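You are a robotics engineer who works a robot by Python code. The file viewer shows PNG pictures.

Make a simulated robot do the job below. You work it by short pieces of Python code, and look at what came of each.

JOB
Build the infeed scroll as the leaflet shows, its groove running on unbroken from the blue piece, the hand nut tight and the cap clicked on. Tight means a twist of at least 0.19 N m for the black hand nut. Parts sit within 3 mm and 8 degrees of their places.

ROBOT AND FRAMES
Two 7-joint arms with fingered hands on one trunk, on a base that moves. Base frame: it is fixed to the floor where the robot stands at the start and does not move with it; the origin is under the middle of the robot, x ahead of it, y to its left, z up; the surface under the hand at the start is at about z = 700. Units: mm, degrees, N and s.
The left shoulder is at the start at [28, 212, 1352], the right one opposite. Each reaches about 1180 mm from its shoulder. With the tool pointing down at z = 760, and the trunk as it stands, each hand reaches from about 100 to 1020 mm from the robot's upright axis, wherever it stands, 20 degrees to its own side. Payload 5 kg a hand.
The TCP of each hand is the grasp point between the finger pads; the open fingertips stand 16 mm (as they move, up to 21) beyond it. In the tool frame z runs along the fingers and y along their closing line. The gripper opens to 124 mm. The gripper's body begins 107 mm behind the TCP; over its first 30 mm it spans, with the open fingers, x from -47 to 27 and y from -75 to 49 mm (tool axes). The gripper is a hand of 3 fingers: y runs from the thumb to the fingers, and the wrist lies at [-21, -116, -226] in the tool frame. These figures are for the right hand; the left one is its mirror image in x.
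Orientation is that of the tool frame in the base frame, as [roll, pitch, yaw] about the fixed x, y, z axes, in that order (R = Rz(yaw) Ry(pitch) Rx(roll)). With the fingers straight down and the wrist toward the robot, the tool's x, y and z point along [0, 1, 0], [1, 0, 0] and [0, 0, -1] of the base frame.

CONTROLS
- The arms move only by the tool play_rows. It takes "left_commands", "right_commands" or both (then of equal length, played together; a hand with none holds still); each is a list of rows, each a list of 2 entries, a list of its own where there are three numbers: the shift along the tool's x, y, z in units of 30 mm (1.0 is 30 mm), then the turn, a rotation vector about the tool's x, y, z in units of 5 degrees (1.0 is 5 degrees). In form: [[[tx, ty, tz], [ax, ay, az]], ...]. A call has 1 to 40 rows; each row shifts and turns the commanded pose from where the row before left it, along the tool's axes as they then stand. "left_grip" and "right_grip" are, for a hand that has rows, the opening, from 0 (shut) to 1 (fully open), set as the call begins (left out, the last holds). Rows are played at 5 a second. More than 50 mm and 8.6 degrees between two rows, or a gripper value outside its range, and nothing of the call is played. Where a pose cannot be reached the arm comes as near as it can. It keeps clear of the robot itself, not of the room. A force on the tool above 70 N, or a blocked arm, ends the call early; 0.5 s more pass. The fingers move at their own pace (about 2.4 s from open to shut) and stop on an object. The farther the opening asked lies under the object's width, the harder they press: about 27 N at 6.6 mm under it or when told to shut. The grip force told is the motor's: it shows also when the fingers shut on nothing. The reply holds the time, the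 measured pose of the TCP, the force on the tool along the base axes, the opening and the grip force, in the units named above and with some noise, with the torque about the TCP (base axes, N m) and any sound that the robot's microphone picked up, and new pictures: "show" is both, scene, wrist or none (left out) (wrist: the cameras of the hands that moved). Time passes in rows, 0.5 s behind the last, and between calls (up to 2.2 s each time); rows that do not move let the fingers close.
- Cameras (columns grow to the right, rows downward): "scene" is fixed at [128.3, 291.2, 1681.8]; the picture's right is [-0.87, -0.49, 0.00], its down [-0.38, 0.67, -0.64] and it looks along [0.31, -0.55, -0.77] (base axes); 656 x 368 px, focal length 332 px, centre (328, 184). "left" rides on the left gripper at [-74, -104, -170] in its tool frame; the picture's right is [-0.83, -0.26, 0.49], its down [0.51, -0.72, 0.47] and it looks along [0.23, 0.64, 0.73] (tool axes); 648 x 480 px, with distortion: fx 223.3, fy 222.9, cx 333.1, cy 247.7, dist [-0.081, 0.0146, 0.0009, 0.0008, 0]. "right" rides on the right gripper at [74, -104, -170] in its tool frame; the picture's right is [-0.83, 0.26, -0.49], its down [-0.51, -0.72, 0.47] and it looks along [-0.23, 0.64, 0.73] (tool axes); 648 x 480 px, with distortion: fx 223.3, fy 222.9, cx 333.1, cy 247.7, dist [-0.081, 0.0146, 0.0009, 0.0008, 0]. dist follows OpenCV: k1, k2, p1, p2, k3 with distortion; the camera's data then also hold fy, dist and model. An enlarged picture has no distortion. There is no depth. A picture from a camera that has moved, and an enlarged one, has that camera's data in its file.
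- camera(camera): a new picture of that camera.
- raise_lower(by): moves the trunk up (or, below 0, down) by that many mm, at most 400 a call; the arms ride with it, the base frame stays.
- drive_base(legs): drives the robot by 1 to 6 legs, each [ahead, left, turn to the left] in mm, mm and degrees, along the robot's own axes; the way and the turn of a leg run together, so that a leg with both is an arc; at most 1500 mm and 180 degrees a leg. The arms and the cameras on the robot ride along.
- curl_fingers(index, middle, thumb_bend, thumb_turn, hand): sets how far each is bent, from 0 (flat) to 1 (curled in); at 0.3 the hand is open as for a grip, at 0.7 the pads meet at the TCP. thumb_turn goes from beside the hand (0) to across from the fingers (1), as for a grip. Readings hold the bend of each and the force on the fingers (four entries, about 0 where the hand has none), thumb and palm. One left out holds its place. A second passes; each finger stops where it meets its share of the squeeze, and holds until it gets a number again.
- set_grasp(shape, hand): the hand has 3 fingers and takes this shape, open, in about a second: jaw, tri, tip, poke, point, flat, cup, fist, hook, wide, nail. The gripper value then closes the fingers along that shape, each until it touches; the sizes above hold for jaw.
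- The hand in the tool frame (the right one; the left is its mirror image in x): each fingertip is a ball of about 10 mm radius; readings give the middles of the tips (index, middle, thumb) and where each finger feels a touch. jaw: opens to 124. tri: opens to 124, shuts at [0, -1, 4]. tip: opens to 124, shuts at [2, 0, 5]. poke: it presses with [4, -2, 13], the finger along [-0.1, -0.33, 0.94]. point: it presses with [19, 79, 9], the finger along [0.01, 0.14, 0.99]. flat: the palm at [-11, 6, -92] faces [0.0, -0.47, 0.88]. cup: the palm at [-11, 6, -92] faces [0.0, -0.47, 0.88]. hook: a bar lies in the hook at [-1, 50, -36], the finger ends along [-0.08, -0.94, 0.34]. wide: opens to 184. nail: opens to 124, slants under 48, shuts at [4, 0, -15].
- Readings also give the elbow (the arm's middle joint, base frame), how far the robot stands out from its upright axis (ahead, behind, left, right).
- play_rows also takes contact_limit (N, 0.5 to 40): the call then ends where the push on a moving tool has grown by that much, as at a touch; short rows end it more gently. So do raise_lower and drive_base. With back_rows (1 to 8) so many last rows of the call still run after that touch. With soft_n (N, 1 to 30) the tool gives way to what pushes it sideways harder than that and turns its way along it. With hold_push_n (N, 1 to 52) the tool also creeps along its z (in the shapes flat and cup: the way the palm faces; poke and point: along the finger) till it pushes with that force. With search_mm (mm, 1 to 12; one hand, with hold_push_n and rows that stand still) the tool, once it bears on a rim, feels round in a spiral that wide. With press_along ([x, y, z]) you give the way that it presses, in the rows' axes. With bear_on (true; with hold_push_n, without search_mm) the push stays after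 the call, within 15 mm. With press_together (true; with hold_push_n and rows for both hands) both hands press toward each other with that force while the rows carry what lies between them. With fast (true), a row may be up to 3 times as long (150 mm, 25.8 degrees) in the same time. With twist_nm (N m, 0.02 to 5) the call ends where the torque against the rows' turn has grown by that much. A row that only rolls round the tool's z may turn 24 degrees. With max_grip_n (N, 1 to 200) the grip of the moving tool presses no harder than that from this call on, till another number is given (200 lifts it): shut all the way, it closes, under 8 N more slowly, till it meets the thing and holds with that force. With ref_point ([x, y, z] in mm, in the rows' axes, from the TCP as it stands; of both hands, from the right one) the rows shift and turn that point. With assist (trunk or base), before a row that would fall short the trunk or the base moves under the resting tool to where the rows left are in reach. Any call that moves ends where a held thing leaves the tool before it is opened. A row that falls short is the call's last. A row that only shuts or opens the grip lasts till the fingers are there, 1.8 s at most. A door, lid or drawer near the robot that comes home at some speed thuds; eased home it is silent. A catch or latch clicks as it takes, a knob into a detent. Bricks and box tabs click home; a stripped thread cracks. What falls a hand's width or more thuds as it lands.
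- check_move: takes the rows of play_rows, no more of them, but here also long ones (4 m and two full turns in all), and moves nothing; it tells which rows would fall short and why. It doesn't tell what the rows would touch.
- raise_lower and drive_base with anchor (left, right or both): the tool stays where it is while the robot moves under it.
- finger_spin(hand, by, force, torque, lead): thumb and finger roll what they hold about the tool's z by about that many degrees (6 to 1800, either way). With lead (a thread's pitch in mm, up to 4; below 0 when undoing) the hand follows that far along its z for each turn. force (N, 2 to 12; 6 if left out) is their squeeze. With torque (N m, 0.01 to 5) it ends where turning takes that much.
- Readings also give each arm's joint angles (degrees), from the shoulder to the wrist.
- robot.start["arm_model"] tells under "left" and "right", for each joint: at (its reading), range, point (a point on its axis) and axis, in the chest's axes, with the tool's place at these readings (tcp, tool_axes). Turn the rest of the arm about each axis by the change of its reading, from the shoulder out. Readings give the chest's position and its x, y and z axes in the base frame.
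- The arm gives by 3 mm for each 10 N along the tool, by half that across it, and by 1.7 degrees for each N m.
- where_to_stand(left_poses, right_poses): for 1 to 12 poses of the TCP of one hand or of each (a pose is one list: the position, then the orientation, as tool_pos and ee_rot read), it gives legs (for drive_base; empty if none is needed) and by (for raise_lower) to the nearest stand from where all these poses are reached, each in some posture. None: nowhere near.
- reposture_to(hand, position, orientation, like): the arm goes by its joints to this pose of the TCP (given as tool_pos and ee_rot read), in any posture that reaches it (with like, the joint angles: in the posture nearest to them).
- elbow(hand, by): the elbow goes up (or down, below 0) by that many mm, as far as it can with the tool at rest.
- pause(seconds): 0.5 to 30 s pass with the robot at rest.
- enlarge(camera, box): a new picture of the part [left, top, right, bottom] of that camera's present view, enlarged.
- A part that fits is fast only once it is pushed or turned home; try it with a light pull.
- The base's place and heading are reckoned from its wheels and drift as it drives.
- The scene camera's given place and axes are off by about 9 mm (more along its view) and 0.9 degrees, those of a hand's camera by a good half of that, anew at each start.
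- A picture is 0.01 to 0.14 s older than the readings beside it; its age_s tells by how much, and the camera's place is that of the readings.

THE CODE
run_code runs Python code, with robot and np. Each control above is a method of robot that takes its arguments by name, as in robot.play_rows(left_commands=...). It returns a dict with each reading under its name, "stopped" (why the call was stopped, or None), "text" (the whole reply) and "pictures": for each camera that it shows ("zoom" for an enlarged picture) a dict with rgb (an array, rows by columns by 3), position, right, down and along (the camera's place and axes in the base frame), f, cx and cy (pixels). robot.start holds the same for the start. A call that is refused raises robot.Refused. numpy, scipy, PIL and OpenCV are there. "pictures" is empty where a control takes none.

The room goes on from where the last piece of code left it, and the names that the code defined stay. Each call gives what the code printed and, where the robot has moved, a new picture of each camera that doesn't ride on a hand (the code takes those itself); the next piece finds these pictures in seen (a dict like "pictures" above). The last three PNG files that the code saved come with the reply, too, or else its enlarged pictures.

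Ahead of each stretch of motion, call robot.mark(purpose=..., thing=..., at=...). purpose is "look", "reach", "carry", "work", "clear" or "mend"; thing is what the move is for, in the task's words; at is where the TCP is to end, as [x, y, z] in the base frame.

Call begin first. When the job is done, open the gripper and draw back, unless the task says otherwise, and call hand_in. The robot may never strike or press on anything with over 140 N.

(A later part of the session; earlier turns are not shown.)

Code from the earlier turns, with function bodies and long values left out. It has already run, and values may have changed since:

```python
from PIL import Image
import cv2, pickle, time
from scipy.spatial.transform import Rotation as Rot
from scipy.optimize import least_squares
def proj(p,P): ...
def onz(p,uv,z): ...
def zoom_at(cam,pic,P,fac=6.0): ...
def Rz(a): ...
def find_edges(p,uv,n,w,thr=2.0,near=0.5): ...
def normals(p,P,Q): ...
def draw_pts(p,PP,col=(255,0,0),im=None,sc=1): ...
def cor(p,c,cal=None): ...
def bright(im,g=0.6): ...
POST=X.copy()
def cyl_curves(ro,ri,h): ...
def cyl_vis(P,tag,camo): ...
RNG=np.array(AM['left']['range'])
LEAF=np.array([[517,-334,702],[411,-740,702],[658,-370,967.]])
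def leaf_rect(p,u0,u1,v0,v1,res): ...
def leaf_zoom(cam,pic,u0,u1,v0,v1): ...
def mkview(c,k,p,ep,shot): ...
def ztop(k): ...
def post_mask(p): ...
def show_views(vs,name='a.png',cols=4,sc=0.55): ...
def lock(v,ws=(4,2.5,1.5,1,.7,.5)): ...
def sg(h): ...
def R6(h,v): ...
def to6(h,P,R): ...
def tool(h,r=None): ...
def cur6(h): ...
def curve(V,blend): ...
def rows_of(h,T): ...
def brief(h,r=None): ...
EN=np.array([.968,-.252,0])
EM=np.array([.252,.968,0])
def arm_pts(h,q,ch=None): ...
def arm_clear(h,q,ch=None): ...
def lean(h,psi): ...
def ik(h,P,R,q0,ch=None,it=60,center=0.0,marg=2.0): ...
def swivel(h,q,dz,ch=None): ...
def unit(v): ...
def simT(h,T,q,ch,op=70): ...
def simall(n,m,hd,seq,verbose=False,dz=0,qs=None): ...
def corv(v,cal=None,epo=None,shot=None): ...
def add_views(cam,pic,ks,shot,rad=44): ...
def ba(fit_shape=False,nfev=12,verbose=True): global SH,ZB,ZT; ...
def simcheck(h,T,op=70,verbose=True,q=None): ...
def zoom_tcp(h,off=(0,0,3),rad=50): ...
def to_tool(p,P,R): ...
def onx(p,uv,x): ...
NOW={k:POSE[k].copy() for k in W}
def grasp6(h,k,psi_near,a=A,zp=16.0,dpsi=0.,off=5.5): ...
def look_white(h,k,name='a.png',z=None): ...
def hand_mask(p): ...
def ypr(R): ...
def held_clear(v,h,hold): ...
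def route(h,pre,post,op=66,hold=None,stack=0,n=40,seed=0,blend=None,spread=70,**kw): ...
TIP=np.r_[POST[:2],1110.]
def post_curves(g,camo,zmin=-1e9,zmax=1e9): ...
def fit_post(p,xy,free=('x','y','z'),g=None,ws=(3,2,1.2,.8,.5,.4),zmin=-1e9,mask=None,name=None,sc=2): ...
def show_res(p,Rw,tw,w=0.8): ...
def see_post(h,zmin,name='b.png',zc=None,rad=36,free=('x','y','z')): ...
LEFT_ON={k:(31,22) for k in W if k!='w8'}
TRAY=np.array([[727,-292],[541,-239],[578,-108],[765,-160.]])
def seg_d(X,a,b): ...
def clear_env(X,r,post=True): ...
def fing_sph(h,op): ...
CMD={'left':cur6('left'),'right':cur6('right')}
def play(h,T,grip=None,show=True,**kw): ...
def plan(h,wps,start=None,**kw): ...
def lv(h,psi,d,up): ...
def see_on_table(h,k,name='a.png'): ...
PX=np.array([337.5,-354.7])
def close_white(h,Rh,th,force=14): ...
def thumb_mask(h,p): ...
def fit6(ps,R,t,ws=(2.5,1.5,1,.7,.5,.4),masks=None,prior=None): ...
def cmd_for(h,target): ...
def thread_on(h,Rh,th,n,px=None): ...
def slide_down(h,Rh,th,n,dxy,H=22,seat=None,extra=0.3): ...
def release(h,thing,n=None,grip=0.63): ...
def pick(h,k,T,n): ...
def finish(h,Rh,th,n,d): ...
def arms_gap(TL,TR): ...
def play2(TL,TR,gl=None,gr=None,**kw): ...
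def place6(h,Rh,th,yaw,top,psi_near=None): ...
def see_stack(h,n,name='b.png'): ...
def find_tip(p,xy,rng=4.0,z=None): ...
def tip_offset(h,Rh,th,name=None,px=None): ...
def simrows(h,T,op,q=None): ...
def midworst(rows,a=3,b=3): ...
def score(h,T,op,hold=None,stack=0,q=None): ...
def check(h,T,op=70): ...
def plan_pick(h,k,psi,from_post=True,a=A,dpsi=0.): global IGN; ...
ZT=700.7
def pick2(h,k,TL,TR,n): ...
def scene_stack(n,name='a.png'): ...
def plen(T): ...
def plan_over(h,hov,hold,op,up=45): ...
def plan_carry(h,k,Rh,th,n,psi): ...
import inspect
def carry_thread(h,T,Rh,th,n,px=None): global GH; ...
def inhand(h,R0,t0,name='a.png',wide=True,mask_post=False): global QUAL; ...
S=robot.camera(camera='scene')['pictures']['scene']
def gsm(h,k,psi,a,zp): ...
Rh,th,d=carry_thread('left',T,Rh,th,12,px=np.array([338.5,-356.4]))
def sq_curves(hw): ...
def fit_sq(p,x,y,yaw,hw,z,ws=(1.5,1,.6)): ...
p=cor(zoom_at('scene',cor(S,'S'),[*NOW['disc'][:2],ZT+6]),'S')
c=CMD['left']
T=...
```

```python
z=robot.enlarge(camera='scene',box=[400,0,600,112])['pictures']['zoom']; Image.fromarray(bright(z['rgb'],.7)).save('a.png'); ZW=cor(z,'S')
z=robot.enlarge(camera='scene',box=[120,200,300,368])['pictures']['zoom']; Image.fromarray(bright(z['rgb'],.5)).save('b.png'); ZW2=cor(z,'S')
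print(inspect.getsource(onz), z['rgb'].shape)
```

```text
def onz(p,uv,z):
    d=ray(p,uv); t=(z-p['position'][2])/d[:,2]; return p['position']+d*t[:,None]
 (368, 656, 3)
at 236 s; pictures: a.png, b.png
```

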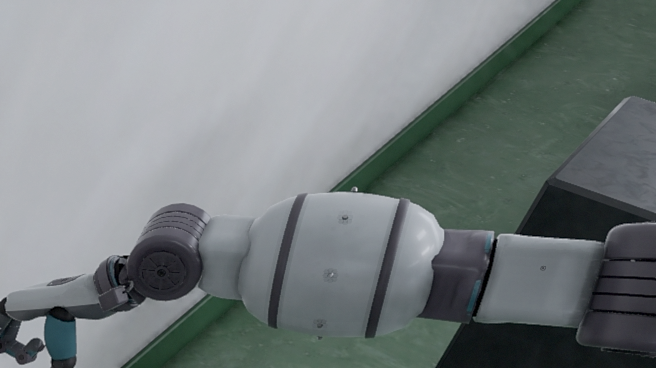

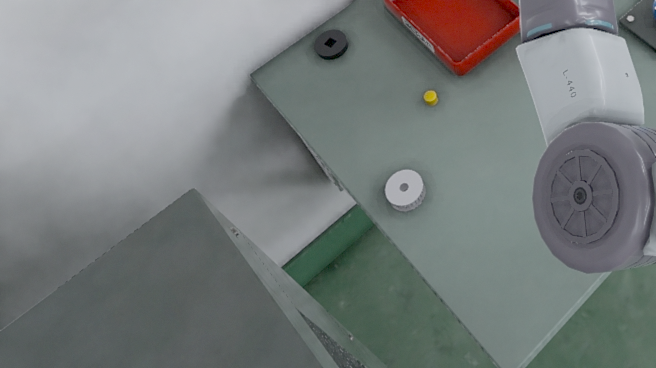

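```python
print('skirting foot',onz(ZW,np.array([[585,0],[372,184],[160,366]]),0)@EN, onz(ZW2,np.array([[374,224],[305,284]]),0)@EN)
print('bench back edge',onz(ZW2,np.array([[251,74],[352,1]]),ZT)@EN, onz(ZW2,np.array([[251,74],[352,1]]),ZT)@EM)
```

```text
skirting foot [766.75 788.55 805.36] [820.58 822.64]
bench back edge [828.66 831.65] [260.    70.24]
at 236 s; pictures: none, as the robot has not moved
```

```python
print(RNG)
IGN={'disc'}; c=CMD['left']
for psi,a in ((40,20),(40,26),(48,22),(48,28),(56,26)):
    g=gsm('left','disc',psi,a,13.5)
    T=plan('left',[c+lv('left',c[3],80,30),(c+g)/2+[0,0,100,0,0,0],g+lv('left',psi,25,35),g],blend=[30,400,25])
    print(psi,a); q,_,_=simcheck('left',T,60)
    for dp in (-16,-106):
        hov=g.copy(); hov[:3]=[*PX,TIP[2]+20]; hov[3]+=dp
        T2=plan('left',[g+lv('left',psi,10,45),(g+hov)/2+[0,0,140,0,0,0],hov+lv('left',hov[3],40,10),hov,hov-[0,0,100,0,0,0]],start=g,blend=[30,400,30,1])
        print('    ',hov[3],end=' '); simcheck('left',T2,45,q=q)
```

```text
[[ -66.  170.]
 [ -23.  147.]
 [-147.  147.]
 [   2.  144.]
 [-164.  164.]
 [-115.  115.]
 [-172.  172.]]
40 20
rows 23 ikerr 0 q [ 63.  19. -33.  28.   9. -39.  76.] elb [ 228.    6. 1077.] {'f_post': (14, 0), 'f_wall': (7, 23), 'f_table': (0, 23), 'f_stack': (-2, 0), 'f_tray': (45, 23)}
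     24 rows 22 ikerr 0 q [  76.   36.  -77.  129.   28. -105.  123.] elb [ 252.  122. 1170.] {'f_post': (8, 20), 'f_wall': (10, 0), 'f_table': (0, 0), 'f_stack': (-1, 22), 'f_tray': (47, 0), 'lim6': (10, 15)}
     -66 rows 22 ikerr 0 q [ 55.  36. -41. 111.  74. -77.   7.] elb [ 177.  149. 1069.] {'f_post': (6, 20), 'f_wall': (10, 0), 'f_table': (0, 0), 'f_stack': (-2, 22), 'f_tray': (47, 0)}
40 26
rows 23 ikerr 0 q [ 59.  20. -29.  33.   9. -35.  77.] elb [ 212.   23. 1058.] {'f_post': (14, 0), 'f_wall': (11, 23), 'f_table': (0, 23), 'f_stack': (-2, 0), 'f_tray': (47, 23)}
     24 rows 22 ikerr 0 q [  64.   36.  -67.  131.   18. -104.  118.] elb [ 213.  133. 1107.] {'f_post': (11, 20), 'f_wall': (13, 0), 'f_table': (0, 0), 'f_stack': (-1, 22), 'f_tray': (50, 0), 'lim6': (10, 16)}
     -66 rows 22 ikerr 0 q [ 54.  36. -40. 108.  80. -76.   7.] elb [ 175.  148. 1066.] {'f_post': (9, 20), 'f_wall': (13, 0), 'f_table': (0, 0), 'f_stack': (-1, 22), 'f_tray': (50, 0)}
48 22
rows 24 ikerr 0 q [ 62.  17. -31.  29.   1. -42.  87.] elb [ 224.   -1. 1071.] {'wall': (63, 24), 'f_post': (14, 0), 'f_wall': (17, 24), 'f_table': (0, 24), 'f_stack': (-2, 0), 'f_tray': (40, 24)}
     32 rows 22 ikerr 0 q [  85.   35.  -88.  128.   32. -107.  139.] elb [ 277.  106. 1223.] {'wall': (63, 0), 'f_post': (9, 20), 'f_wall': (19, 0), 'f_table': (0, 0), 'f_stack': (-1, 22), 'f_tray': (43, 0), 'lim6': (10, 16)}
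     -58 rows 22 ikerr 0 q [ 52.  36. -39. 113.  70. -76.  16.] elb [ 164.  154. 1057.] {'wall': (63, 0), 'f_post': (7, 20), 'f_wall': (19, 0), 'f_table': (0, 0), 'f_stack': (-2, 22), 'f_tray': (43, 0)}
48 28
rows 23 ikerr 0 q [ 58.  18. -26.  34.  -1. -38.  89.] elb [ 206.   14. 1050.] {'f_post': (14, 0), 'f_wall': (17, 23), 'f_table': (0, 23), 'f_stack': (-2, 0), 'f_tray': (41, 23)}
     32 rows 22 ikerr 0 q [  77.   36.  -82.  130.   24. -106.  137.] elb [ 255.  124. 1179.] {'f_post': (12, 20), 'f_wall': (20, 0), 'f_table': (0, 0), 'f_stack': (-1, 22), 'f_tray': (44, 0), 'lim6': (10, 15)}
     -58 rows 22 ikerr 0 q [ 51.  36. -37. 111.  75. -74.  15.] elb [ 160.  156. 1053.] {'f_post': (10, 20), 'f_wall': (20, 0), 'f_table': (0, 0), 'f_stack': (-1, 22), 'f_tray': (44, 0)}
56 26
rows 24 ikerr 0 q [ 60.  16. -28.  31.  -7. -44.  99.] elb [ 217.   -8. 1061.] {'wall': (62, 24), 'f_post': (14, 0), 'f_wall': (22, 24), 'f_table': (0, 24), 'f_stack': (-2, 0), 'f_tray': (35, 24)}
     40 rows 22 ikerr 0 q [  21.  -17.  -22.  128.  -42. -100.   60.] elb [-109. -207.  908.] {'wall': (62, 0), 'body': (-88, 22), 'f_post': (11, 20), 'f_wall': (25, 0), 'f_table': (0, 0), 'f_stack': (-1, 22), 'f_tray': (38, 0), 'lim2': (10, 18), 'lim6': (10, 13)}
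     -50 rows 22 ikerr 0 q [ 48.  36. -36. 115.  66. -74.  24.] elb [ 147.  158. 1042.] {'wall': (62, 0), 'f_post': (10, 20), 'f_wall': (25, 0), 'f_table': (0, 0), 'f_stack': (-1, 22), 'f_tray': (38, 0)}
at 236 s; pictures: none, as the robot has not moved
```

```python
DIM={'disc':(25.0,-7.41,12.0),'bearing':(18.55,6.0,12.0),'brass':(10.55,6.05,12.0),'pulley':(25.1,6.15,20.1),'green':(15.0,6.1,8.0),'cap':(9.05,0,14.0)}
def part_curves(k):
    if k=='nut': return nut_curves(*NUT)
    ro,ri,hh=DIM[k]; P,Q,tag=cyl_curves(ro,max(ri,0),hh)
    if ri<0:
        a,b=sq_curves(-ri); P=np.vstack([P,a]); Q=np.vstack([Q,b]); tag=np.r_[tag,np.ones(len(a))]
    return P,Q,tag
def part_obs(p,k,Rw,tw,w,mk,thr=0.8):
    P,Q,tag=part_curves(k); uv,n=normals(p,P@Rw.T+tw,Q@Rw.T+tw); ppm=p['f']/np.dot(tw-p['position'],p['along'])
    e,ok=find_edges(p,uv,n,max(2,w*ppm),thr=thr); ok&=cyl_vis(P,tag,Rw.T@(p['position']-tw))
    if mk is not None: ok&=mk(uv)
    return P[ok],e[ok],n[ok],ppm
def fit_part(p,k,R0,t0,ws,mk,prior,tw_=0.03,dw=0.0):
    Rw,tw=R0,np.array(t0,float); rot=k in('disc','nut'); vd=unit(prior[1]-p['position'])
    for w in ws:
        P,e,n,ppm=part_obs(p,k,Rw,tw,w,mk)
        def pose(u): return Rw@Rot.from_rotvec(u[3:]*[1,1,rot],degrees=True).as_matrix(),tw+u[:3]
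        def f(u):
            Ra,ta=pose(u); dr=Rot.from_matrix(prior[0].T@Ra).as_rotvec(degrees=True)
            return np.r_[((proj(p,P@Ra.T+ta)-e)*n).sum(1)/ppm,dr[:2]*tw_,u[5]*1e-3,(ta-prior[1])*0.005,(ta-prior[1])@vd*dw]
        s=least_squares(f,np.zeros(6),loss='cauchy',f_scale=w/5); Rw,tw=pose(s.x)
    return Rw,tw,np.median(np.abs(s.fun[:-7])),len(P)
def see_part(h,k,R0,t0,name='a.png',post=False,spread=1.5,tw_=0.03,dw=0.0):
    global QUAL,PIC
    rad=(23 if k=='nut' else DIM[k][0])*1.25+7
    zg=zoom_tcp(h,off=t0,rad=rad); P,R=tool(h); p=to_tool(cor(zg,h[0].upper()),P,R); PIC=p; rng=np.random.default_rng(1); m1=thumb_mask(h,p); mk=m1
    if post:
        a,b=proj(p,[t0,t0+R0[:,2]*60]); d=unit(b-a); ppm=p['f']/np.dot(t0-p['position'],p['along'])
        mk=lambda uv:m1(uv)&~((np.abs((uv-a)@[-d[1],d[0]])<(7.5+0.04*((uv-a)@d)/ppm)*ppm)&((uv-a)@d>2*ppm))
    def qual(Rw,tw):
        Pp,e,n,ppm=part_obs(p,k,Rw,tw,.5,mk); r=((proj(p,Pp@Rw.T+tw)-e)*n).sum(1)/ppm; return np.exp(-(r/0.08)**2).sum()
    best=None
    for i in range(14):
        if i<9: o=fit_part(p,k,R0,t0+rng.normal(size=3)*(i>1)*spread,(3,2,1.2,.8,.5,.3)[(0,2,1,2)[i%4]:],mk,(R0,t0),tw_,dw)
        else: o=fit_part(p,k,best[1],best[2]+rng.normal(size=3)*.4,(.8,.5,.3),mk,(R0,t0),tw_,dw)
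        qq=qual(o[0],o[1])
        if best is None or qq>best[0]: best=(qq,)+o
    QUAL,Rw,tw,e,n=best
    print(k,'in hand t',tw,'| base',R@tw+P,'ypr',ypr(R@Rw),'fit %.3f n %d q %.0f'%(e,n,QUAL))
    if name:
        Pp,Q,tag=part_curves(k); v=cyl_vis(Pp,tag,Rw.T@(p['position']-tw)); Image.fromarray(bright(draw_pts(p,Pp[v]@Rw.T+tw,sc=1.2),.55)).save(name)
    return Rw,tw
def part_on_table(h,k,name='a.png'):
    P,R=tool(h); hh=NUT[-1] if k=='nut' else DIM[k][2]; tw=np.r_[NOW[k][:2],ZT+hh]
    Ra,ta=see_part(h,k,R.T@Rz(NOW[k][2]),R.T@(tw-P),name,spread=2.5,tw_=0.1); print('   off by',R@ta+P-tw); return Ra,ta
NOW['disc'][2]=0.96
IGN={'disc'}; c=CMD['left']; g=gsm('left','disc',52,24,13.5)
T=route('left',[c+lv('left',c[3],80,30)],[g+lv('left',52,32,45),g+[0,0,5,0,0,0]],op=70,blend=[30,400,25],eout=5,n=60); check('left',T,70)
print(np.round(T[::3]))
```

```text
route cost 26.4 [0.  0.  0.  0.5]
rows 25 ikerr 0 q [ 61.  17. -28.  32.  -3. -44.  93.] elb [ 218.   -1. 1063.] {'wall': (63, 25), 'f_post': (14, 0), 'f_wall': (18, 25), 'f_table': (5, 25), 'f_stack': (2, 0), 'f_tray': (37, 25)}
  mid-way {'f_wall': 41, 'f_table': 36, 'f_tray': 49}
every row is in reach
[[ 340. -353. 1015.  -95.   32.    1.]
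 [ 424. -355. 1040.  -93.   32.    1.]
 [ 480. -303.  995.  -69.   30.    1.]
 [ 535. -251.  950.  -46.   29.    1.]
 [ 590. -200.  905.  -23.   28.    1.]
 [ 645. -148.  860.    1.   27.    0.]
 [ 699.  -96.  815.   24.   25.    0.]
 [ 752.  -46.  771.   47.   24.    0.]
 [ 787.  -53.  725.   52.   24.    0.]]
at 236 s; pictures: scene
```

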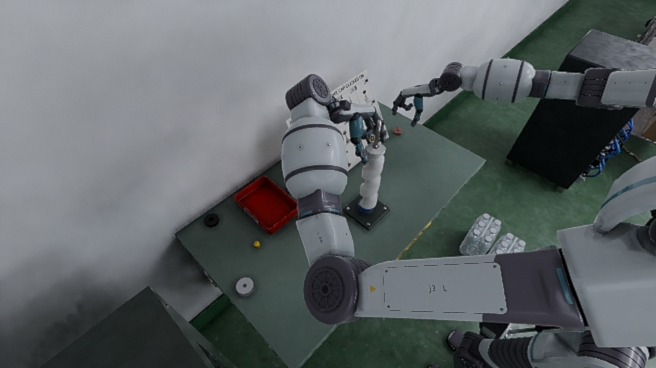

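```python
robot.mark(purpose='reach',thing='black disc',at=g[:3].tolist())
r=play('left',T,grip=0.55); assert not r['stopped']
Rh,th=part_on_table('left','disc','a.png')
scene_stack(12,'b.png')
```

```text
left t 241.1 stop None pose [787.8 -53.5 722.4  51.9  24.    0.2] F [0.3, 0.1, -0.2] Tq [-0.01, -0.01, 0.02] open 69.3 grip 0.1
   tips [[-0.1, 44.9, 5.3], [13.6, -3.7, -56.9], [0.1, -45.4, 3.7]] ff [0.0, 0.0, 0.0, 0.1, 0.0, 0.1] q [60.1, 17.1, -26.5, 32.8, -3.9, -44.6, 91.6] elb [213.0, -0.4, 1059.8] chest [-232.6, -235.9, 1356.4]
   >> left joints allow a turn about the tool's z of: [50.0, -20.0]
   >> stops so far: 1
disc in hand t [ 2.13 -1.66  7.96] | base [787.77 -55.63 714.26] ypr [ 0.86  0.1  -0.08] fit 0.016 n 92 q 77
   off by [-2.43  0.87  1.56]
scene: top piece (array([ 338.13, -355.17, 1200.22]), 0.07194109936889005, 123) height/lateral error [-0.55  0.46]
at 241 s; pictures: scene, a.png, b.png
```

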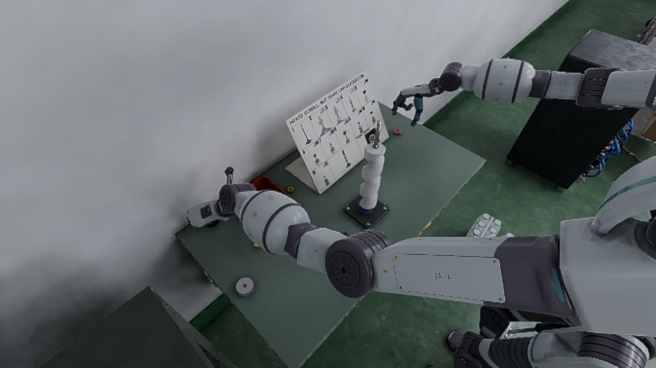

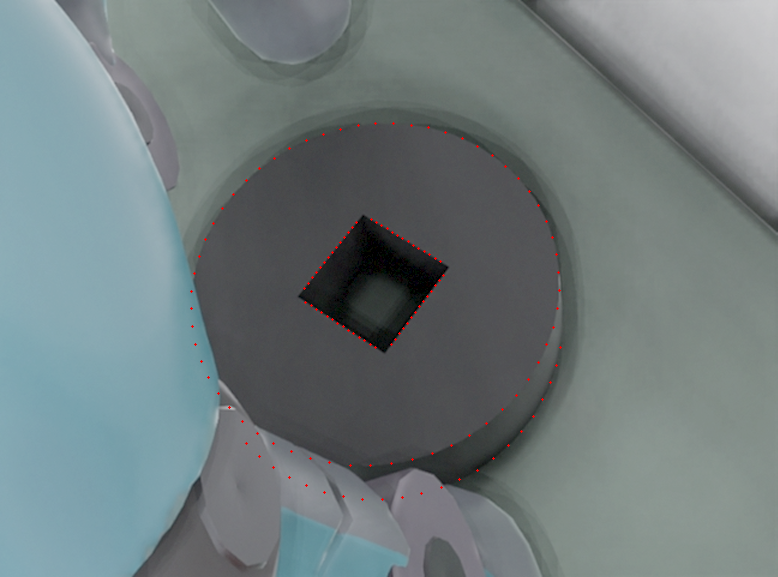

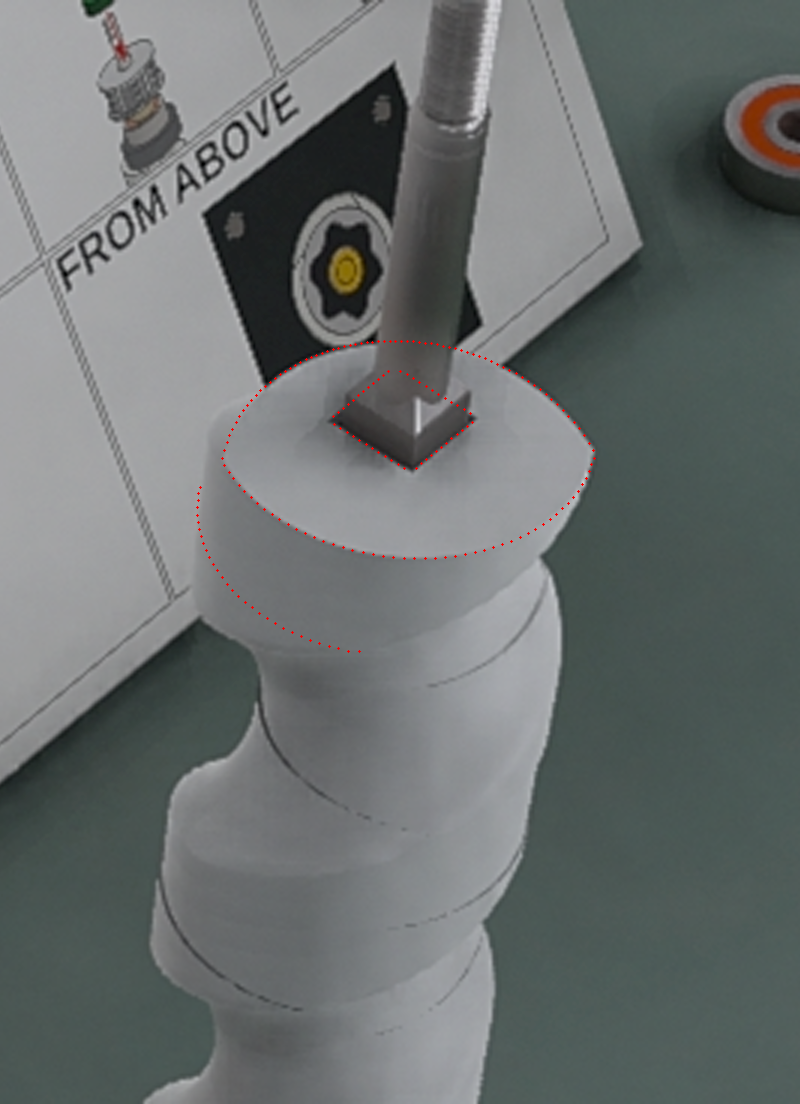

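```python
PINCH={'left':np.array([-0.2,-1.8,3.7]),'right':np.array([0.,-1.5,3.7])}
def touch_down(h,th,hh,grip,low=13.0,step=1.0):
    P,R=tool(h); d=R@(th-PINCH[h]); gap=-d[2]+hh-low; print('offset',d,'expected gap %.1f'%gap); assert np.hypot(*d[:2])<7
    c=CMD[h]; z1=-max(gap-2.0,0.5); zs=[z1*0.6,z1]+[z1-step*i for i in range(1,8)]
    T=np.array([c]+[c+np.r_[d[:2]*min(1,(i+1)/1.5),z,0,0,0] for i,z in enumerate(zs)])
    r=play(h,T,grip=grip,contact_limit=1.5); return r
r=touch_down('left',th,12,0.47)
Rh,th=part_on_table('left','disc','a.png'); P,R=tool('left'); print(R@(th-PINCH['left']))
```

```text
offset [-0.24  0.34 -4.84] expected gap 3.8
left t 243.2 stop stopped in row 8 (left hand): the force on the tool changed by as much as was asked; the commanded pose now lies on the row's line, as far along as the tool got pose [787.2 -53.8 715.5  51.9  24.    0.2] F [-0.1, 0.5, 0.0] Tq [0.0, 0.0, 0.02] open 57.4 grip 0.1
   tips [[-0.1, 39.7, 4.4], [13.6, -3.7, -56.9], [0.0, -40.0, 3.7]] ff [0.0, 0.1, 0.0, 0.0, 0.2, 0.0] q [60.4, 16.7, -26.6, 31.4, -4.3, -43.6, 92.0] elb [215.9, -3.6, 1061.8] chest [-232.6, -236.0, 1356.4]
   >> left joints allow a turn about the tool's z of: [40.0, -10.0]
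   >> stops so far: 1
   >> stopped in row 8 (left hand): the force on the tool changed by as much as was asked; the commanded pose now lies on the row's line, as far along as the tool got
disc in hand t [-1.01 -0.45  1.33] | base [788.07 -55.06 714.7 ] ypr [0.59 0.01 0.09] fit 0.015 n 94 q 79
   off by [-2.13  1.44  2.  ]
[0.67 1.21 2.49]
at 243 s; pictures: scene, a.png
```

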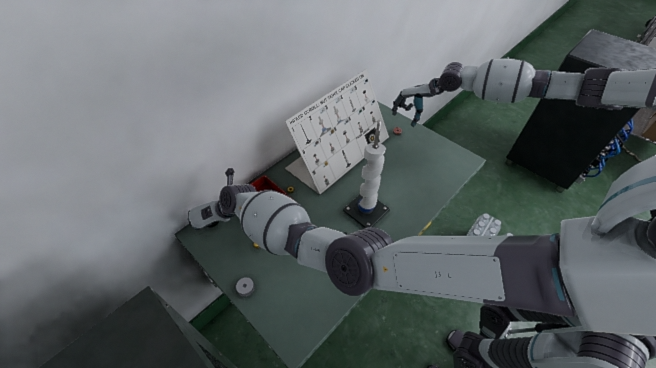

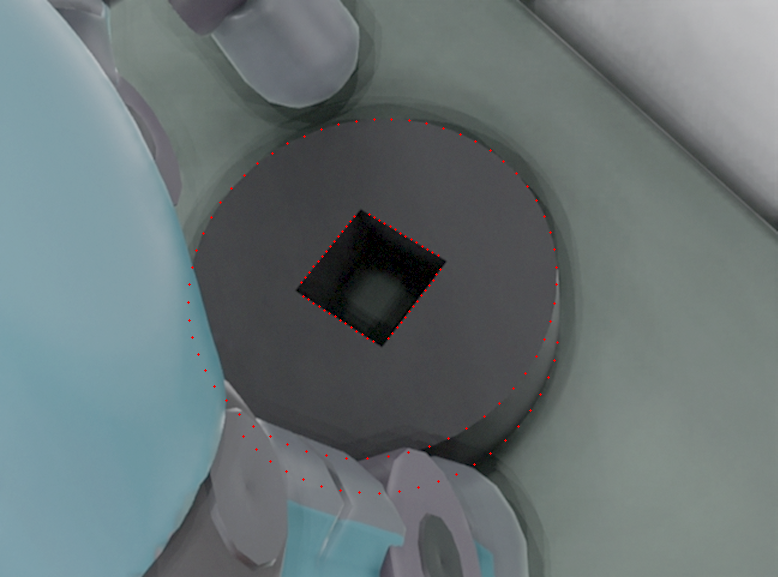

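```python
def close_part(h,k,Rh,th,force=14,n=6,dz=0.3,name='a.png'):
    P,R=tool(h); d=R@(th-PINCH[h]); d[:2]*=0.7; d[2]=dz; c=CMD[h]; e=c+np.r_[d,0,0,0]
    r=play(h,np.array([c]+[e]*n),grip=0,max_grip_n=force)
    return see_part(h,k,Rh,th-R.T@d,name)
Rh,th=close_part('left','disc',Rh,th)
```

```text
left t 244.8 stop None pose [789.9 -54.3 716.7  51.9  24.    0.2] F [0.6, 1.1, 1.3] Tq [-0.01, 0.01, -0.03] open 41.9 grip 14.0
   tips [[-1.3, 29.7, 5.0], [13.4, -5.5, -65.9], [-0.5, -34.1, 2.8]] ff [12.6, 0.0, 0.0, 0.0, 12.0, 0.1] q [60.7, 16.6, -26.6, 30.7, -4.3, -43.2, 91.9] elb [216.9, -3.4, 1061.5] chest [-232.7, -236.0, 1356.4]
   >> left_mean force: [-0.04, 0.11, 0.64]
   >> left_touch: [[-1.6, 23.0, 4.5], -, [0.6, -26.5, 4.7]]
   >> right_mean force: [0.01, 0.26, 0.15]
   >> left joints allow a turn about the tool's z of: [40.0, -10.0]
   >> stops so far: 1
disc in hand t [0.06 1.81 1.2 ] | base [791.35 -53.15 715.58] ypr [-1.11 -0.43  0.69] fit 0.023 n 96 q 76
at 245 s; pictures: scene, a.png
```

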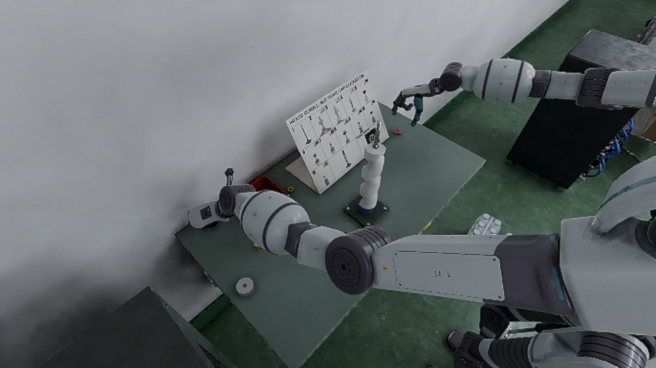

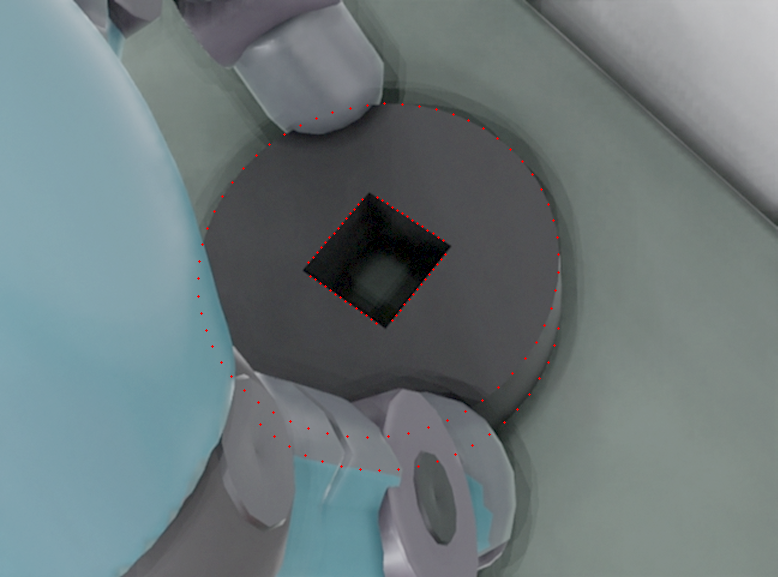

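```python
LEFT_ON.pop('disc',None)
hov=place6('left',Rh,th,-104.8,np.r_[338.5,-356.0,TIP[2]+12+11],-54); print(hov)
def plan_over(h,hov,hold,op,up=45,side=0):
    c=CMD[h]; cands=[]; d0=unit(np.r_[(c-hov)[:2],0]); ln=lean(h,hov[3])
    for w in (0,0.35,0.7):
        for dist,dz in ((42,14),(60,20)):
            pre=hov+np.r_[unit((1-w)*d0+w*ln+1e-6)*dist+[0,0,dz],0,0,0]
            for bulge in (0,60):
              for fr in (0.55,0.8):
                m=c+(pre-c)*fr; m[:3]=(c[:3]+pre[:3])/2+unit((1-w)*d0+w*ln+1e-6)*bulge+[0,0,110]
                T=plan(h,[c+lv(h,c[3],side,up),m,pre,hov],blend=[30,400,40]); cands.append((score(h,T,op,hold)+plen(T)/60,len(cands),T))
    cands.sort(key=lambda x:x[:2]); print('cost %.1f len %.0f'%(cands[0][0],plen(cands[0][2])))
    T=cands[0][2]; check(h,T,op); print('held clearance %.0f'%min(held_clear(v,h,hold)['held'] for v in T[:-2])); return T
T=plan_over('left',hov,(th,25,12),45,side=8); print(np.round(T[::2]))
```

```text
[ 337.73 -354.33 1135.45  -51.44   24.07    1.08]
cost 32.6 len 726
rows 19 ikerr 0 q [ 58.  34. -33. 117.  71. -85.  28.] elb [ 198.  131. 1083.] {'wall': (64, 0), 'f_post': (20, 19), 'f_wall': (24, 0), 'f_table': (0, 0), 'f_tray': (41, 0)}
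  mid-way {'f_wall': 45}
every row is in reach
held clearance 18
[[ 788.  -53.  716.   52.   24.    0.]
 [ 780.  -51.  759.   51.   24.    0.]
 [ 734.  -82.  827.   38.   24.    0.]
 [ 687. -116.  894.   25.   24.    0.]
 [ 638. -151.  958.   12.   24.    1.]
 [ 584. -188. 1017.   -2.   24.    1.]
 [ 525. -229. 1067.  -17.   24.    1.]
 [ 459. -273. 1105.  -32.   24.    1.]
 [ 391. -318. 1140.  -47.   24.    1.]
 [ 344. -350. 1138.  -51.   24.    1.]]
at 245 s; pictures: scene
```

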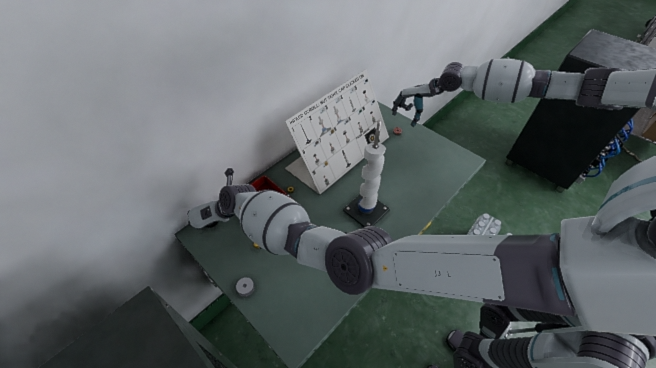

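```python
robot.mark(purpose='carry',thing='black disc',at=[float(hov[0]),float(hov[1]),1031.])
r=play('left',T); assert not r['stopped']
Rh,th=see_part('left','disc',Rh,th,'a.png')
u=see_stack('left',12,'b.png')
z=zoom_at('scene',cor(S,'S'),[*POST[:2],1110]); Image.fromarray(cv2.resize(bright(z['rgb'],.7),None,fx=1.6,fy=1.6,interpolation=cv2.INTER_CUBIC)).save('c.png')
```

```text
left t 248.2 stop stopped in row 15 (left hand): the held thing left the tool; the commanded pose is now the measured one pose [ 478.6 -262.  1096.6  -28.2   23.5    0.6] F [0.2, -0.4, -0.1] Tq [-0.04, 0.02, -0.01] open 16.2 grip 0.1
   tips [[-1.3, 18.1, 5.6], [12.0, -4.2, -56.8], [-0.8, -19.7, 3.2]] ff [0.1, 0.1, 0.0, 0.0, 0.0, 0.0] q [54.4, 39.3, -28.5, 108.0, 60.7, -78.5, 33.3] elb [172.1, 179.1, 1085.4] chest [-230.2, -233.7, 1356.1]
   >> left joints allow a turn about the tool's z of: [190.0, -140.0]
   >> heard: thud
   >> stops so far: 1
   >> stopped in row 15 (left hand): the held thing left the tool; the commanded pose is now the measured one
Traceback (most recent call last):
  File "code122", line 2, in <module>
    r=play('left',T); assert not r['stopped']
                             ^^^^^^^^^^^^^^^^
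AssertionError
at 248 s; pictures: scene
```

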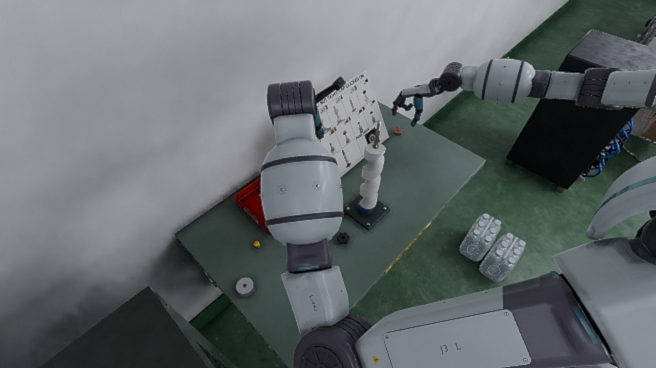

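```python
pl=robot.camera(camera='left')['pictures']['left']; Image.fromarray(cv2.resize(bright(pl['rgb'],.7),None,fx=2,fy=2,interpolation=cv2.INTER_CUBIC)).save('a.png')
z=robot.enlarge(camera='scene',box=[160,150,420,296])['pictures']['zoom']; Image.fromarray(cv2.resize(bright(z['rgb'],.7),None,fx=2,fy=2,interpolation=cv2.INTER_CUBIC)).save('b.png')
pr=robot.camera(camera='right')['pictures']['right']; Image.fromarray(bright(pr['rgb'],.7)).save('c.png')
```

```text
at 249 s; pictures: a.png, b.png, c.png
```

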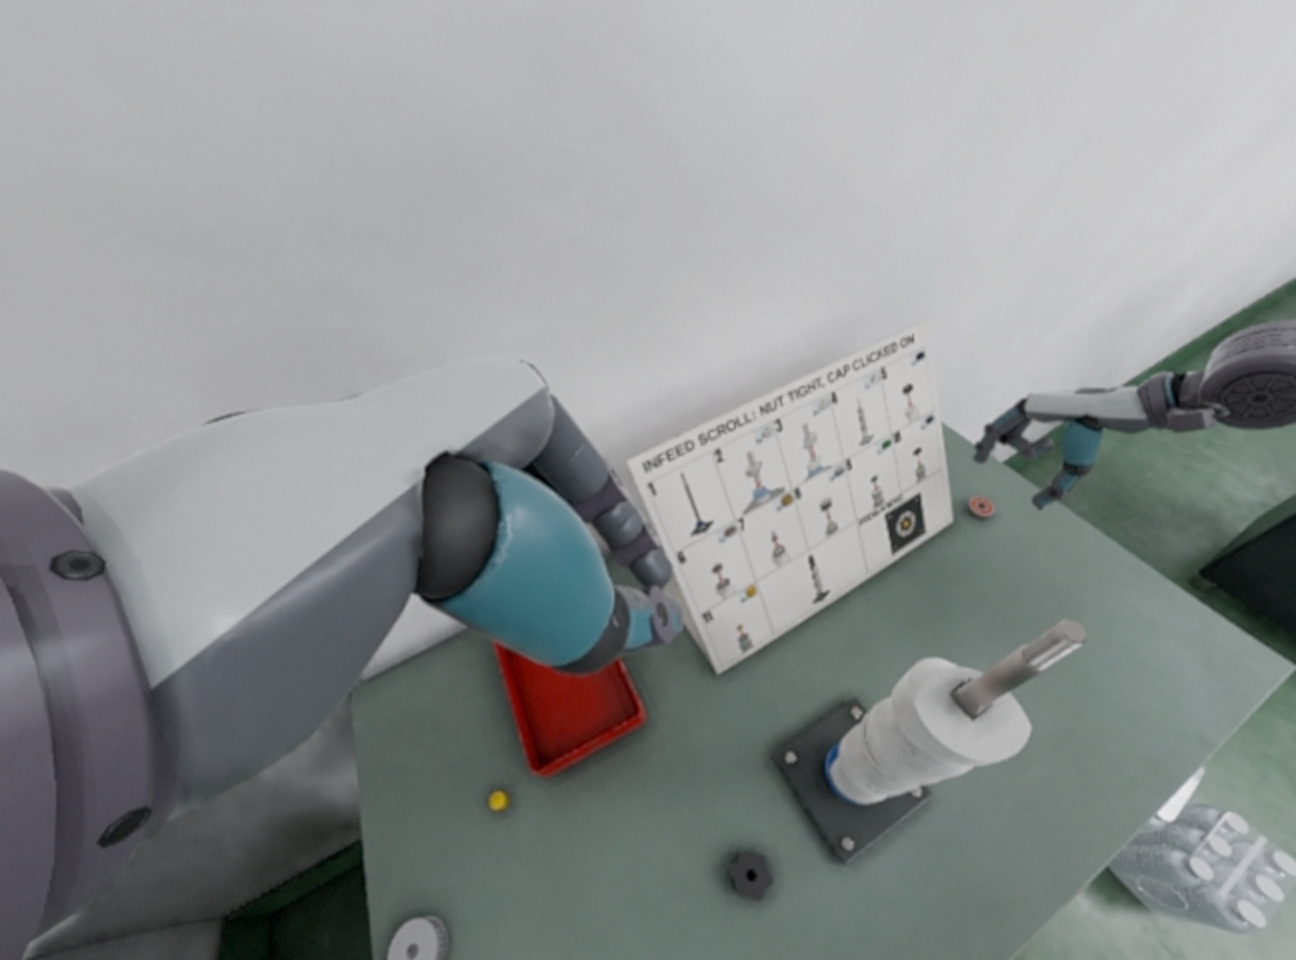

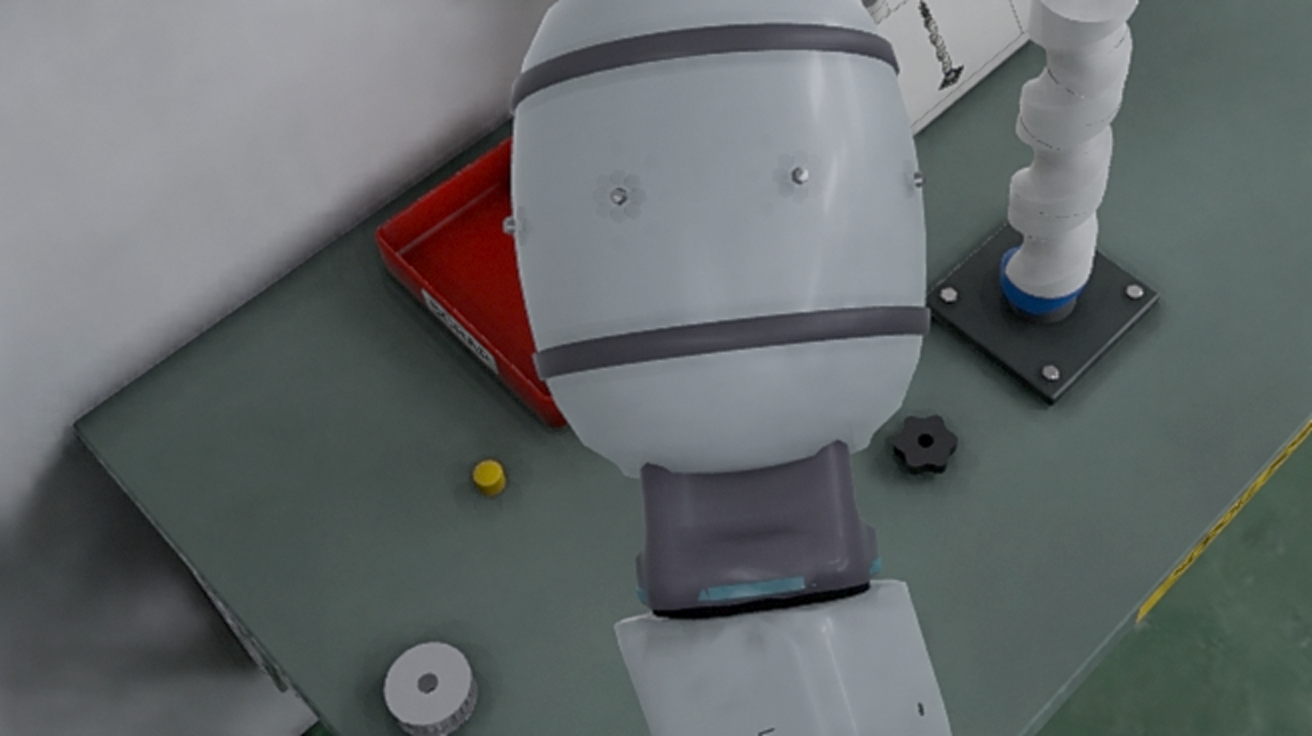

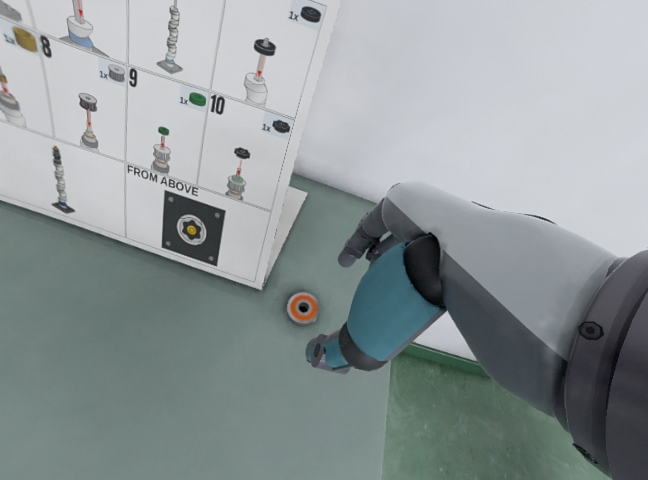

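```python
S1=robot.camera(camera='scene')['pictures']['scene']
Image.fromarray(cv2.resize(bright(S1['rgb'],.6),None,fx=2.2,fy=2.2,interpolation=cv2.INTER_CUBIC)).save('a.png')
z=robot.enlarge(camera='left',box=[220,250,420,400])['pictures']['zoom']; Image.fromarray(cv2.resize(bright(z['rgb'],.6),None,fx=1.8,fy=1.8,interpolation=cv2.INTER_CUBIC)).save('b.png')
z=robot.enlarge(camera='left',box=[440,300,648,480])['pictures']['zoom']; Image.fromarray(cv2.resize(bright(z['rgb'],.6),None,fx=1.5,fy=1.5,interpolation=cv2.INTER_CUBIC)).save('c.png')
print(LEAF)
```

```text
[[ 517. -334.  702.]
 [ 411. -740.  702.]
 [ 658. -370.  967.]]
at 249 s; pictures: a.png, b.png, c.png
```

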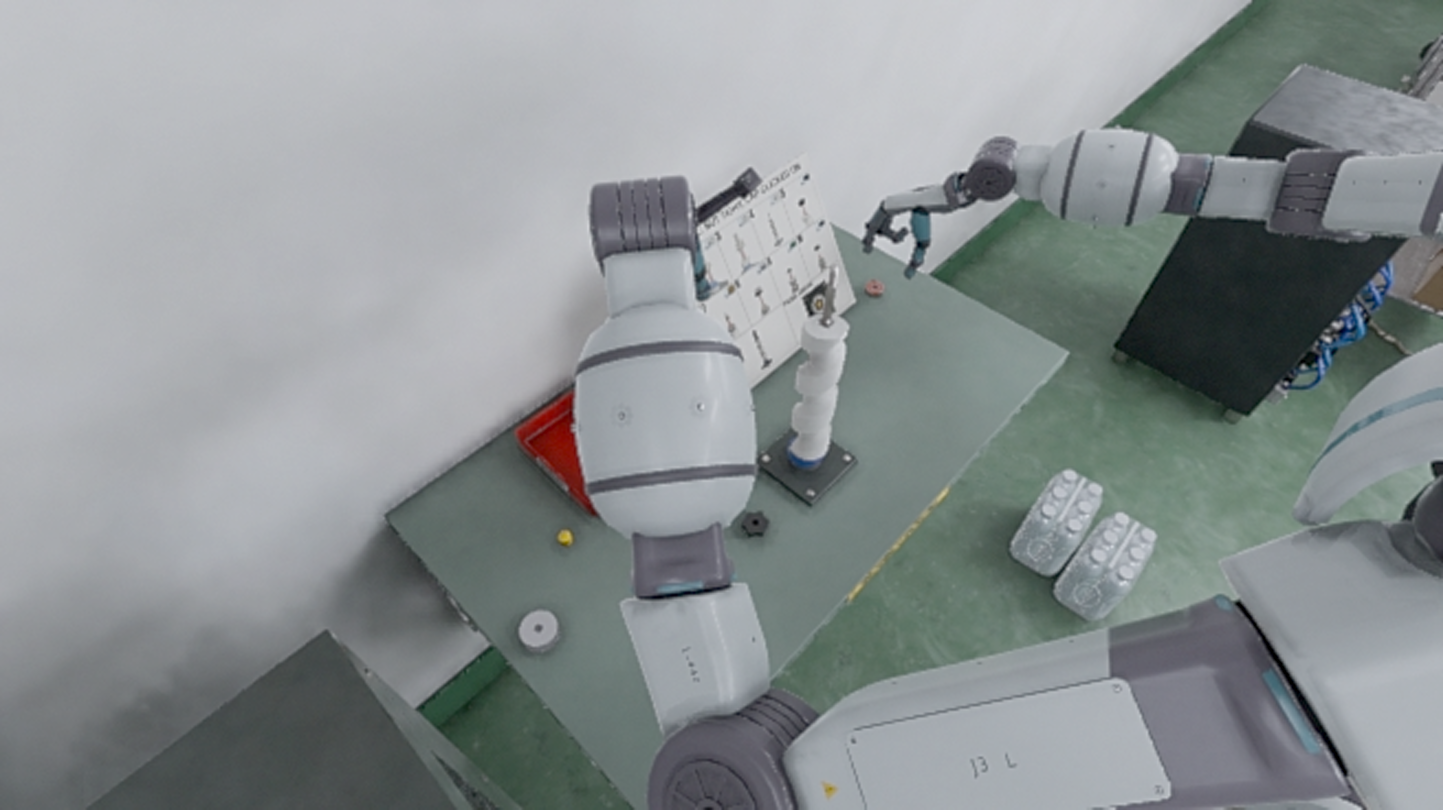

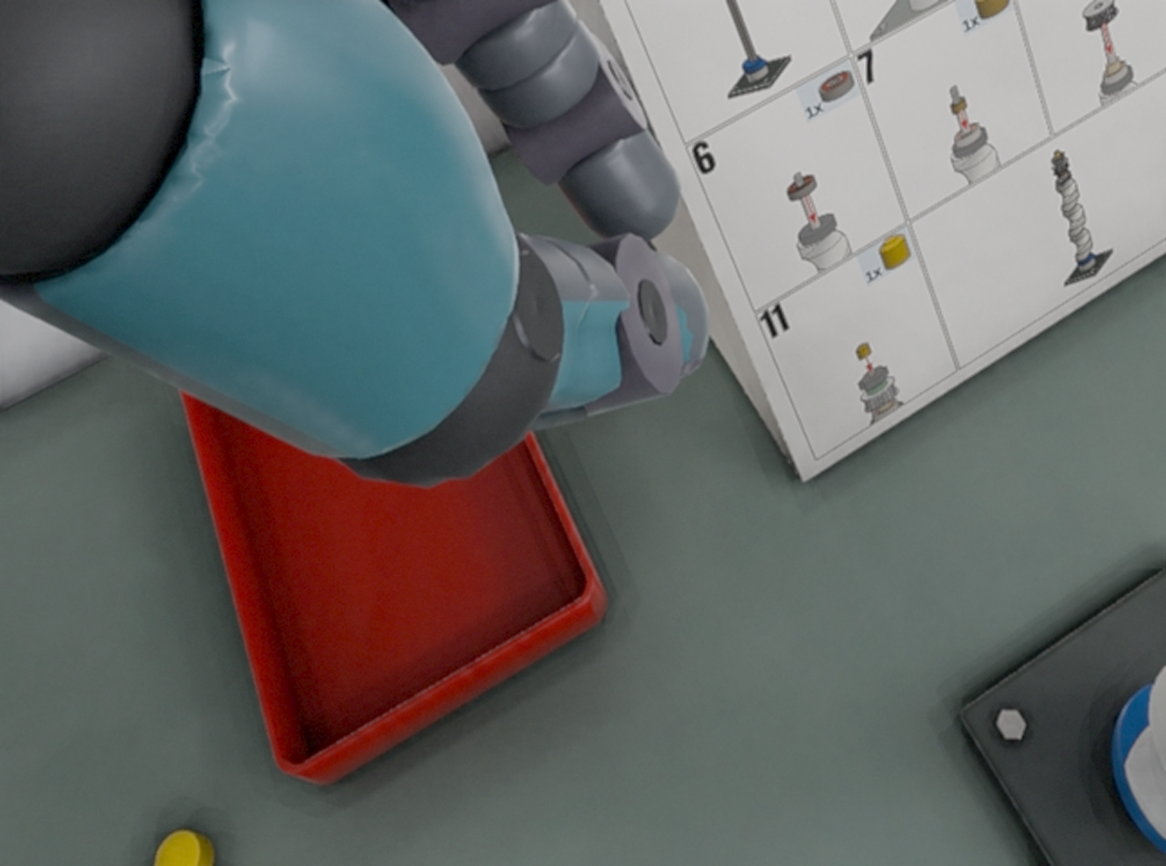

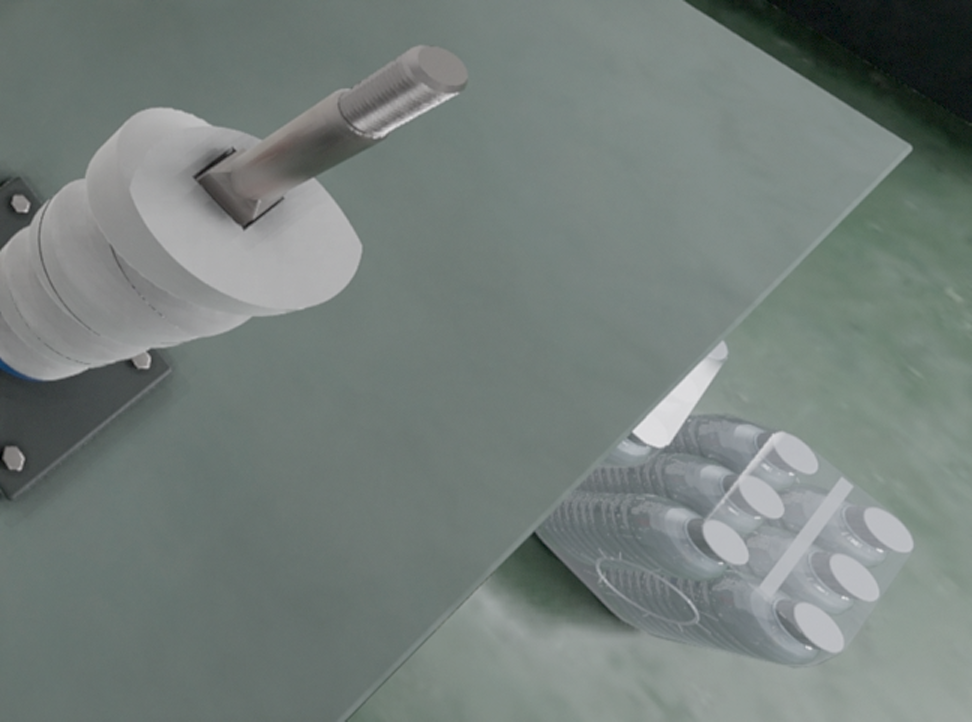

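```python
IGN=set(); e=np.array([560,-120,960,0,20,0.])
T=plan('left',[e]); check('left',T,70)
robot.mark(purpose='mend',thing='black disc (dropped; find it)',at=e[:3].tolist())
r=play('left',T,grip=0.55)
pl=robot.camera(camera='left')['pictures']['left']; Image.fromarray(cv2.resize(bright(pl['rgb'],.7),None,fx=2,fy=2,interpolation=cv2.INTER_CUBIC)).save('a.png')
```

```text
rows 8 ikerr 0 q [ 41.  45. -24. 102.  41. -68.  48.] elb [ 103.  236. 1054.] {'cab': (65, 8)}
  mid-way {}
every row is in reach
left t 250.8 stop None pose [ 559.6 -122.   957.9    0.1   20.2   -0.2] F [1.3, -0.2, 1.2] Tq [-0.03, -0.01, -0.05] open 67.0 grip 0.0
   tips [[-0.2, 43.5, 4.8], [12.0, -4.2, -56.8], [-0.3, -44.4, 3.7]] ff [0.0, 0.1, 0.0, 0.0, 0.0, 0.0] q [40.3, 44.0, -23.6, 102.2, 40.0, -67.4, 48.1] elb [98.8, 232.8, 1053.4] chest [-233.3, -236.2, 1357.6]
   >> left joints allow a turn about the tool's z of: [200.0, -130.0]
   >> stops so far: 1
at 251 s; pictures: scene, a.png
```

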